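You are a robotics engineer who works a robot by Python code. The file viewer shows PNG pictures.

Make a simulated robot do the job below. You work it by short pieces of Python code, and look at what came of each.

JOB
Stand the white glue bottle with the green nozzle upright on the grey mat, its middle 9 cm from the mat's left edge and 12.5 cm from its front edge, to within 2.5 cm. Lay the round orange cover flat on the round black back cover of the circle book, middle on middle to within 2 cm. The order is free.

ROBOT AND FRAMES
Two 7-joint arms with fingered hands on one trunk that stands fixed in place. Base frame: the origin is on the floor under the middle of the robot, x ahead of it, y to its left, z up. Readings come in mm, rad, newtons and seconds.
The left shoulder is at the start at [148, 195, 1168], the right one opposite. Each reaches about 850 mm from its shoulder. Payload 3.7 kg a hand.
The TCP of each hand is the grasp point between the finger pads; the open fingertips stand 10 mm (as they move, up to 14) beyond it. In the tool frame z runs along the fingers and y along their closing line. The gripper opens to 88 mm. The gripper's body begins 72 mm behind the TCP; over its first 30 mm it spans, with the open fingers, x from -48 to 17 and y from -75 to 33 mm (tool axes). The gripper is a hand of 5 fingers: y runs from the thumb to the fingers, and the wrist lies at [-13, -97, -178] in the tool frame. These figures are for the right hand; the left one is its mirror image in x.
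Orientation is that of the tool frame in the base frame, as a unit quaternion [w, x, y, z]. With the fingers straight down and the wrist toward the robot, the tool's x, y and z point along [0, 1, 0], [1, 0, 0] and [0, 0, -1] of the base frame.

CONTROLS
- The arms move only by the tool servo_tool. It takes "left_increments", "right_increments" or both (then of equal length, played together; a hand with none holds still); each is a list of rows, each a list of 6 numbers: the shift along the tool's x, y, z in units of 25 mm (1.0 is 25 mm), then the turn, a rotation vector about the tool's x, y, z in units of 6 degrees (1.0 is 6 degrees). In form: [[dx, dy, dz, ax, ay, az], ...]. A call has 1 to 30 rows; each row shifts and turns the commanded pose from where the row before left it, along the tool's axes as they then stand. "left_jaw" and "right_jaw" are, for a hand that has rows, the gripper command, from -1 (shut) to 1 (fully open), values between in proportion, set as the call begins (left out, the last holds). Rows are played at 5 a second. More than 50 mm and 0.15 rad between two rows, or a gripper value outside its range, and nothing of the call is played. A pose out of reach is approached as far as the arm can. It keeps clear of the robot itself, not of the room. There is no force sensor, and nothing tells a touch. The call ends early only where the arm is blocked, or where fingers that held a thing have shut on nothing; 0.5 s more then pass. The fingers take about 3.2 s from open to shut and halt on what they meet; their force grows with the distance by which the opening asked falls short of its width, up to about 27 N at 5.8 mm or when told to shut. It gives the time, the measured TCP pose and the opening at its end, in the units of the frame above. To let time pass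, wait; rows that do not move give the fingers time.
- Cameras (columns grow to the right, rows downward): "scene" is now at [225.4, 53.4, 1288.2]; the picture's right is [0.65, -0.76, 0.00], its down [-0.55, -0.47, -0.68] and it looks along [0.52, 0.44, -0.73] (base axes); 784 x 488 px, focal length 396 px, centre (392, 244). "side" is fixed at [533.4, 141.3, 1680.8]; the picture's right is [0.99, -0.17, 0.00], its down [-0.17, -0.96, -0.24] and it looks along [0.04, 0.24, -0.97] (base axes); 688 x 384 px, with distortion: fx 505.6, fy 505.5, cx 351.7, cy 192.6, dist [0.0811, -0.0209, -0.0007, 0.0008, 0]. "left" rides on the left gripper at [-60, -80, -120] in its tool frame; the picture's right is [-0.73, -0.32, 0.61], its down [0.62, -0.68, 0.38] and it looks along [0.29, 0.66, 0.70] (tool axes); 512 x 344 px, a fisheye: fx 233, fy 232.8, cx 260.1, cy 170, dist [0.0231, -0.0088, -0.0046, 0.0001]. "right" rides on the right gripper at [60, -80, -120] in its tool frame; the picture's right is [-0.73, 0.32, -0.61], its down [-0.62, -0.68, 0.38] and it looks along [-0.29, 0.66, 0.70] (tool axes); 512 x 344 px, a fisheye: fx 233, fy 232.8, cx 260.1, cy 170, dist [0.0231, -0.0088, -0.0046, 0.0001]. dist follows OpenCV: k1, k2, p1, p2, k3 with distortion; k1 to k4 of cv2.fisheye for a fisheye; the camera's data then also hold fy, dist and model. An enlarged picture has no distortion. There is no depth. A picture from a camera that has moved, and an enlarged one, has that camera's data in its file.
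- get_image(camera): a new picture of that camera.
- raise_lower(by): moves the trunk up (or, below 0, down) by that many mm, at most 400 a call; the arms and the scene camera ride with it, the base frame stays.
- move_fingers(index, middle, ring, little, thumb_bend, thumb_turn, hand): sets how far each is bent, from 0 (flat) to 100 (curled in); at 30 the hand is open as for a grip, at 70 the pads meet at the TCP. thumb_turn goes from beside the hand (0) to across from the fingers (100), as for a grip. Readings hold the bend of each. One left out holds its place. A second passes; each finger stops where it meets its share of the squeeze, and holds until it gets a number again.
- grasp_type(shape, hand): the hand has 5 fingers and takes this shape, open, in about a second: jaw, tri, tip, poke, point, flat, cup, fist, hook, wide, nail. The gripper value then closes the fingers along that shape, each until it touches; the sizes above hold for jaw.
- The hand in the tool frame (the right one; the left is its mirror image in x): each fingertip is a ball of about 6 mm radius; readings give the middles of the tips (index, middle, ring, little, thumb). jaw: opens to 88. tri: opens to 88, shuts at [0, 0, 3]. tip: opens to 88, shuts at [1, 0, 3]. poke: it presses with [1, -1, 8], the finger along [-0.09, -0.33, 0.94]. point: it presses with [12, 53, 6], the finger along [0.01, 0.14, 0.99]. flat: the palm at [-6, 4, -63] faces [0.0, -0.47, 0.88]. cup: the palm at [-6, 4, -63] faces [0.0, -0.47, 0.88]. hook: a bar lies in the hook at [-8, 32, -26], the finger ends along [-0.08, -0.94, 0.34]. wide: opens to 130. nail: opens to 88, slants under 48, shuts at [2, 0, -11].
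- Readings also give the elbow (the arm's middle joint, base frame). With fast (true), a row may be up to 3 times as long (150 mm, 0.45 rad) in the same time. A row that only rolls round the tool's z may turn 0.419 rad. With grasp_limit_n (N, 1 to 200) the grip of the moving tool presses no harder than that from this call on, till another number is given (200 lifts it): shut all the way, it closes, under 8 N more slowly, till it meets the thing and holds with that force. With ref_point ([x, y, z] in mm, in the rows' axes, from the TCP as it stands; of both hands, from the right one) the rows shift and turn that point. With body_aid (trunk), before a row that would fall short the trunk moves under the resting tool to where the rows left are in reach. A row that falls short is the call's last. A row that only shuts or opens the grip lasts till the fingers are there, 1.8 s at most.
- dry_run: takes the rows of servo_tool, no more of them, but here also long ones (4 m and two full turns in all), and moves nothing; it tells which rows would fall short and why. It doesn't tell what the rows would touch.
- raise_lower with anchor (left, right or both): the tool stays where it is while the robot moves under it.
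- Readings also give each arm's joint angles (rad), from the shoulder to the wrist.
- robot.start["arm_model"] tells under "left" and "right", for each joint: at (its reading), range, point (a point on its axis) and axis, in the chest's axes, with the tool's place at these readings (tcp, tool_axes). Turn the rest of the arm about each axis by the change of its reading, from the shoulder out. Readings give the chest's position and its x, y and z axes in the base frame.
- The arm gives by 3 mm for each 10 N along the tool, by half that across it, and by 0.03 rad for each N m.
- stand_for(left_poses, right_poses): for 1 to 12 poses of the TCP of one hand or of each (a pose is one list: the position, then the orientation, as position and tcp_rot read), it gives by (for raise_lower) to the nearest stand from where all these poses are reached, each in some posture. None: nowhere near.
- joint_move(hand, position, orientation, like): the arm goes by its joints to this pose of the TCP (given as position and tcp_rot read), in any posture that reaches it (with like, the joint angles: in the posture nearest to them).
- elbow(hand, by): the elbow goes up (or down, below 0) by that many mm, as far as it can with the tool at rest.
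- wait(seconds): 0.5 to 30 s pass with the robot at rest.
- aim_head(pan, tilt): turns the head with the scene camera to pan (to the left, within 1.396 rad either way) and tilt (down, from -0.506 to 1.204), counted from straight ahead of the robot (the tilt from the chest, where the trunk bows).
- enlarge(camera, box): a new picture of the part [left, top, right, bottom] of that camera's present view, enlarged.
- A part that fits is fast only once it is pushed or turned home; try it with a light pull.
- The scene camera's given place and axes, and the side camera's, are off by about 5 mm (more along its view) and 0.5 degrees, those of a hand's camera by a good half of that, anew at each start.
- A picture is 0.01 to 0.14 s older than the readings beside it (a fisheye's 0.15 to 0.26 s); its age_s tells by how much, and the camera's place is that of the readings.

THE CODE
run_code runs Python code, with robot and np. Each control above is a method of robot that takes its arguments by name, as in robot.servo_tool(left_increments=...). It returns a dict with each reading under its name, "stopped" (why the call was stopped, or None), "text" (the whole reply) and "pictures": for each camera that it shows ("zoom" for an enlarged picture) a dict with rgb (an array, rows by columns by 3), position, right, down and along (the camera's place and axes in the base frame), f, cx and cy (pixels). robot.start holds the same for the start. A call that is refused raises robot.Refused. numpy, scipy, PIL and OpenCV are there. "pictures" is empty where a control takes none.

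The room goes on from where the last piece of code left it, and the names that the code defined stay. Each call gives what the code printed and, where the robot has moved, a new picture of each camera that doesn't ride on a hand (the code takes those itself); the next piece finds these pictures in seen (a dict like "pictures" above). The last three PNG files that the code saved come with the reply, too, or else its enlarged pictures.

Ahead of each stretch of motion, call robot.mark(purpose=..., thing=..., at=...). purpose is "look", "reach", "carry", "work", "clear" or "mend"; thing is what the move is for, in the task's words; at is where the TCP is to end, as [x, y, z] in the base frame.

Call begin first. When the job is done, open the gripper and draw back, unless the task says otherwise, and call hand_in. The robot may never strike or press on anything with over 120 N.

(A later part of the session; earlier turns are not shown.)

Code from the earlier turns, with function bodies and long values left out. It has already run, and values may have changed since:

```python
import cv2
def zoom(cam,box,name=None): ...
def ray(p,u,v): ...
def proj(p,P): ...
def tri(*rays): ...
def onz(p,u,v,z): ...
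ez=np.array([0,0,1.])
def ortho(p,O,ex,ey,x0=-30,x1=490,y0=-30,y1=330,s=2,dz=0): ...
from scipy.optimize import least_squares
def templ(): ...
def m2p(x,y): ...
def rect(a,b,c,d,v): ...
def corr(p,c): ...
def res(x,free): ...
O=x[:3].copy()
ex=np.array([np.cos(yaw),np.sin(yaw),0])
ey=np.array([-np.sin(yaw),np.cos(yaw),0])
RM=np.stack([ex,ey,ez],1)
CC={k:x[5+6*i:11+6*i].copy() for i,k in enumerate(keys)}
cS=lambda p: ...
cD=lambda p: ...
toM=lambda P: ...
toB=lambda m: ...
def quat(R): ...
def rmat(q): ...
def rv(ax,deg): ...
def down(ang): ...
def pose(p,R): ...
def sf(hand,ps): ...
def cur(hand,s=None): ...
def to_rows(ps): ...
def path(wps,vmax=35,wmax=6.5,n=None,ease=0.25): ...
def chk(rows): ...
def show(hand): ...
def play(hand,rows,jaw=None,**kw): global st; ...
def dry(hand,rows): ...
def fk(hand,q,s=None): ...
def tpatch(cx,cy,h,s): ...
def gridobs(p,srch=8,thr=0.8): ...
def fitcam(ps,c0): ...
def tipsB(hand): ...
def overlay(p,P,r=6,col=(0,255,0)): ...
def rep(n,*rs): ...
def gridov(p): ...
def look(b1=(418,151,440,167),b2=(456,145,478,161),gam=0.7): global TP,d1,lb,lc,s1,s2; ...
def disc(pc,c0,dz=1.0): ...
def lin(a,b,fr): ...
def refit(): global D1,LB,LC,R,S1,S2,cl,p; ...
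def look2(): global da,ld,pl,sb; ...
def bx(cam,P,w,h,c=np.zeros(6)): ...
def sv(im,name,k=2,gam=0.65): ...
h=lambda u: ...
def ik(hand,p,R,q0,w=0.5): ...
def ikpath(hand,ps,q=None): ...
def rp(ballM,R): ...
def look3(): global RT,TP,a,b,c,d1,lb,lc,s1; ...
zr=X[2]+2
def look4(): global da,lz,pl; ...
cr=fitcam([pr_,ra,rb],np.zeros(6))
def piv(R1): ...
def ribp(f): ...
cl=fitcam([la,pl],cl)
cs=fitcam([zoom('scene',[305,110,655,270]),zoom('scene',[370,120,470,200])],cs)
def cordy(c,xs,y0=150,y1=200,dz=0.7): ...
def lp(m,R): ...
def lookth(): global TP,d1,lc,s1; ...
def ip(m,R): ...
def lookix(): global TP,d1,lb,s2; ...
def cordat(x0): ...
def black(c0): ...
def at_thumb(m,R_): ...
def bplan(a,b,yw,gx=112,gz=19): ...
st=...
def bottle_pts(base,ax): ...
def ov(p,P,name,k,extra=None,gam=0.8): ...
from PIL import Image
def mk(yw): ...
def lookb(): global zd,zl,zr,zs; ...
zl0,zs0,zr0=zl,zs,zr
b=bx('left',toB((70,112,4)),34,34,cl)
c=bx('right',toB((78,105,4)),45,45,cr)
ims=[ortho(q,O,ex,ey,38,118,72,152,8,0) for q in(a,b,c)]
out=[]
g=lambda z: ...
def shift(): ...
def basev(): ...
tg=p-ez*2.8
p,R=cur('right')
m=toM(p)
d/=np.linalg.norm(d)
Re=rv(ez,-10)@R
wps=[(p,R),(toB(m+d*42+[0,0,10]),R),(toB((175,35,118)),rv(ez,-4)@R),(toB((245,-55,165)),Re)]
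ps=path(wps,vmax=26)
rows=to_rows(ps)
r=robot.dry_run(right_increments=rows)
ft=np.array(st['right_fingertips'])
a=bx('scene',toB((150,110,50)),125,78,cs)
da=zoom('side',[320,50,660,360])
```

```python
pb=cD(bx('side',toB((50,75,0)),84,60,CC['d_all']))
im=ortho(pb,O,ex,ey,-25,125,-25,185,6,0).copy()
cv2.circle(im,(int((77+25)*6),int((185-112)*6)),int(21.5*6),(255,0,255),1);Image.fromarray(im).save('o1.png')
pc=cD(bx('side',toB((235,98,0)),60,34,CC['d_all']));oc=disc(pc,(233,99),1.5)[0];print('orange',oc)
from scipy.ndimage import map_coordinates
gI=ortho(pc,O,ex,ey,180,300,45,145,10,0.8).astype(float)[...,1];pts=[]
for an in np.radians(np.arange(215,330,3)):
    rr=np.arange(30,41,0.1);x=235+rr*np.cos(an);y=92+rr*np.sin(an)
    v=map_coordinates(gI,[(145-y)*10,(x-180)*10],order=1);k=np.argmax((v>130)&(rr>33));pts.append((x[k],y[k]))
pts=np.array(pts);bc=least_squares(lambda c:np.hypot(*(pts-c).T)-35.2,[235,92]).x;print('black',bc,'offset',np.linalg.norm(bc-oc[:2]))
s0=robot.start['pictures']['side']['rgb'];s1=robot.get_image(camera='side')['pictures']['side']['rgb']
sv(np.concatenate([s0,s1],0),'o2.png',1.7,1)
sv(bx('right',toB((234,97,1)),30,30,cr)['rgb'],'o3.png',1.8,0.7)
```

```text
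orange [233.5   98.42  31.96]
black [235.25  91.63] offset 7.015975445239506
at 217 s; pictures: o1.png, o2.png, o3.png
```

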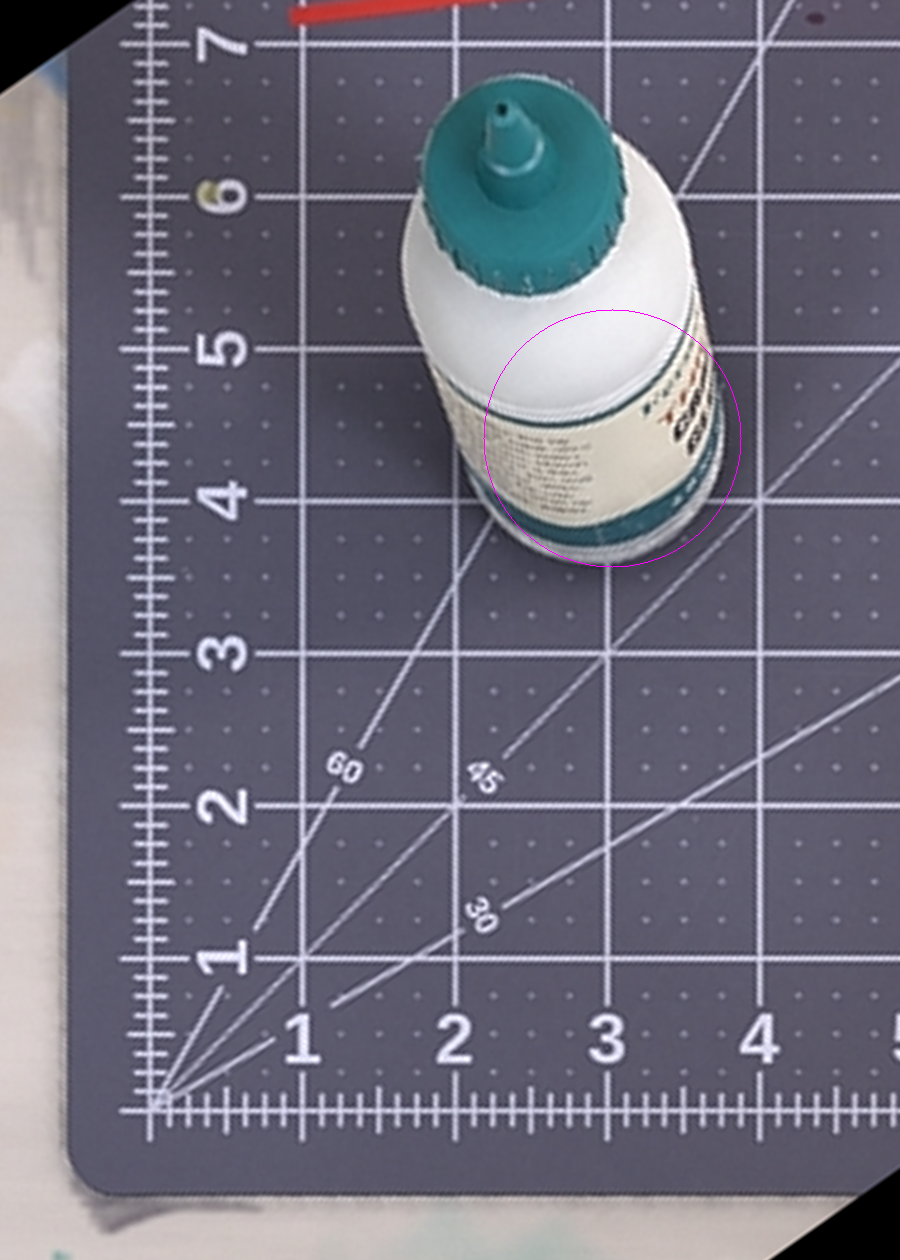

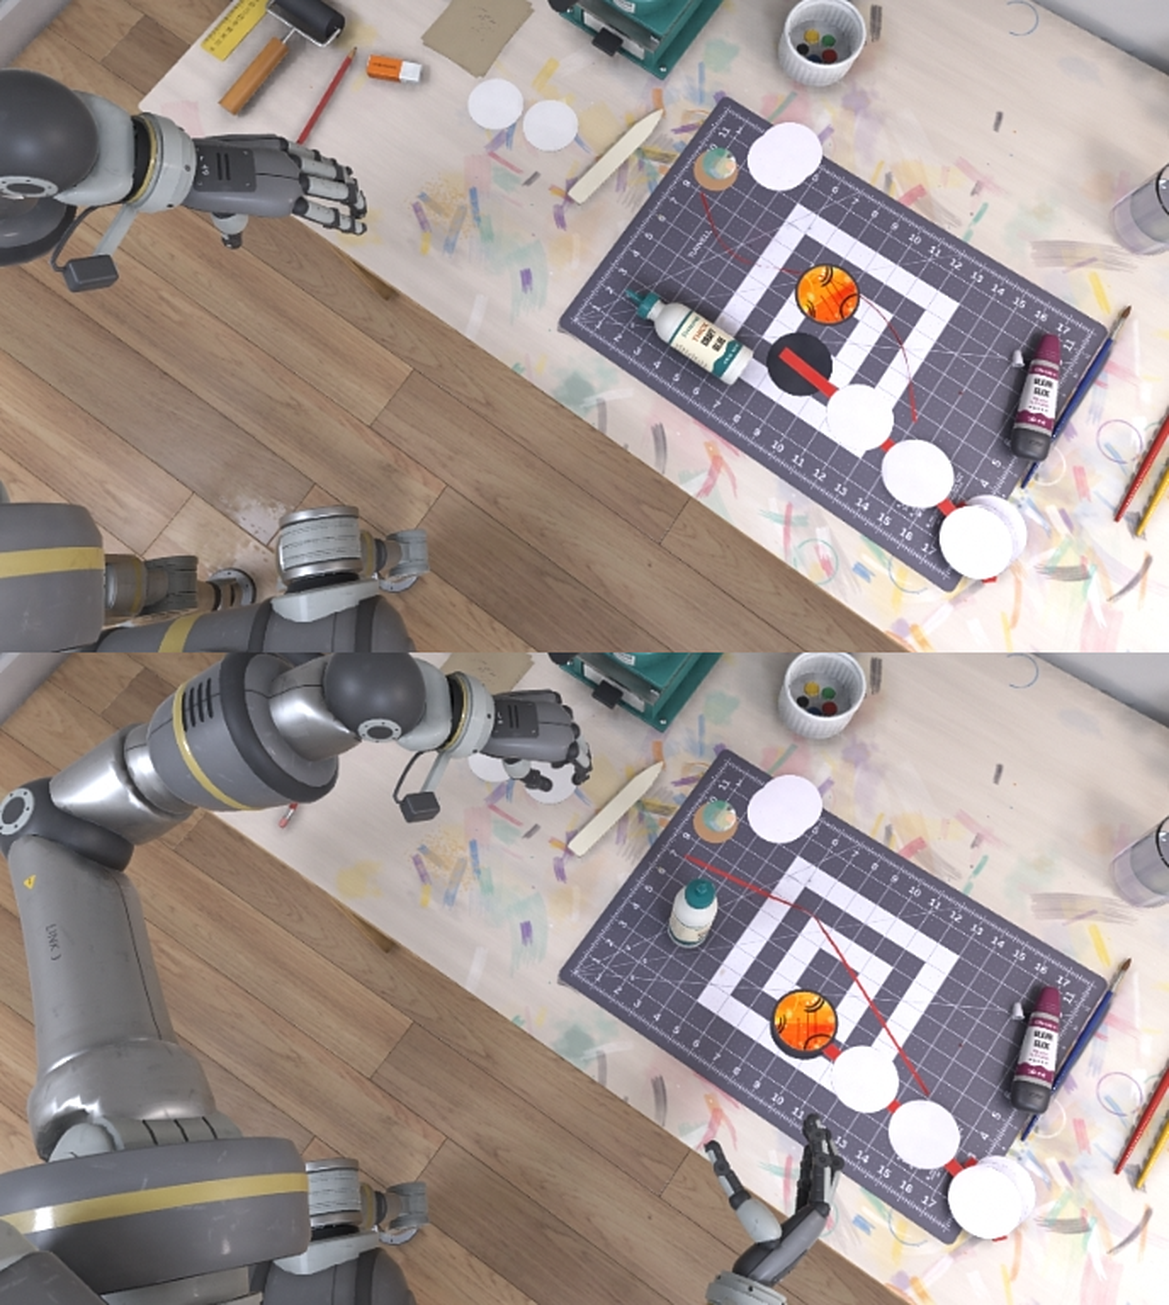

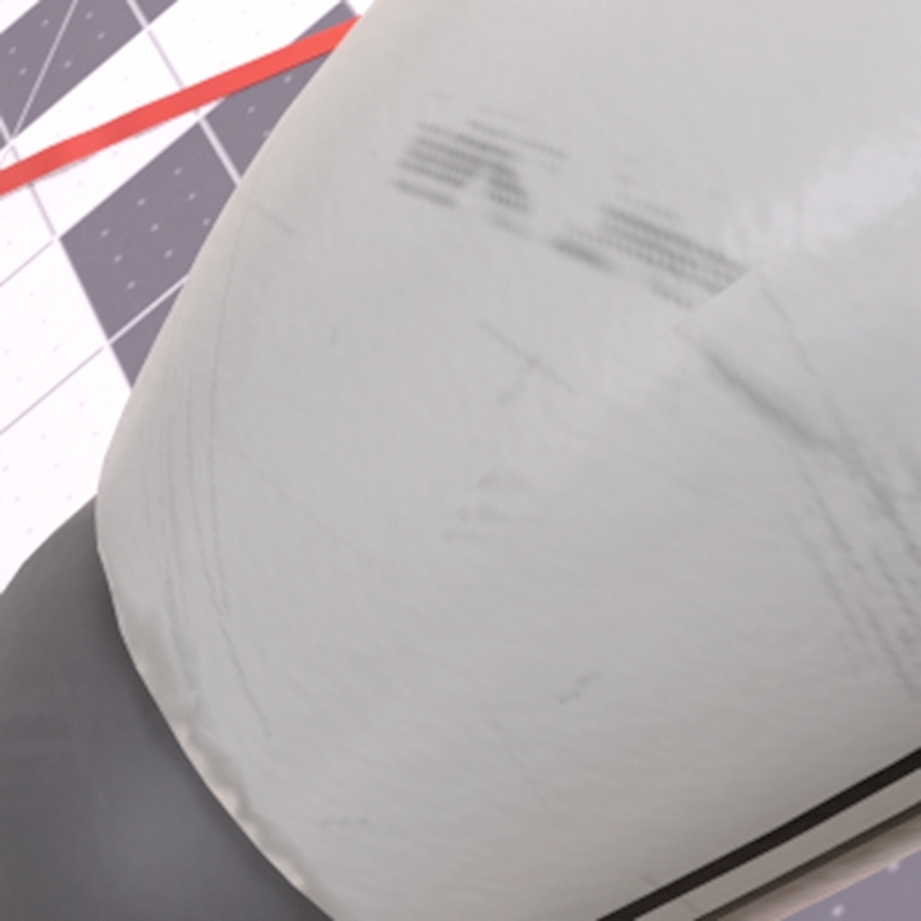

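Request:
hand_in()

```text
Handed in.
```

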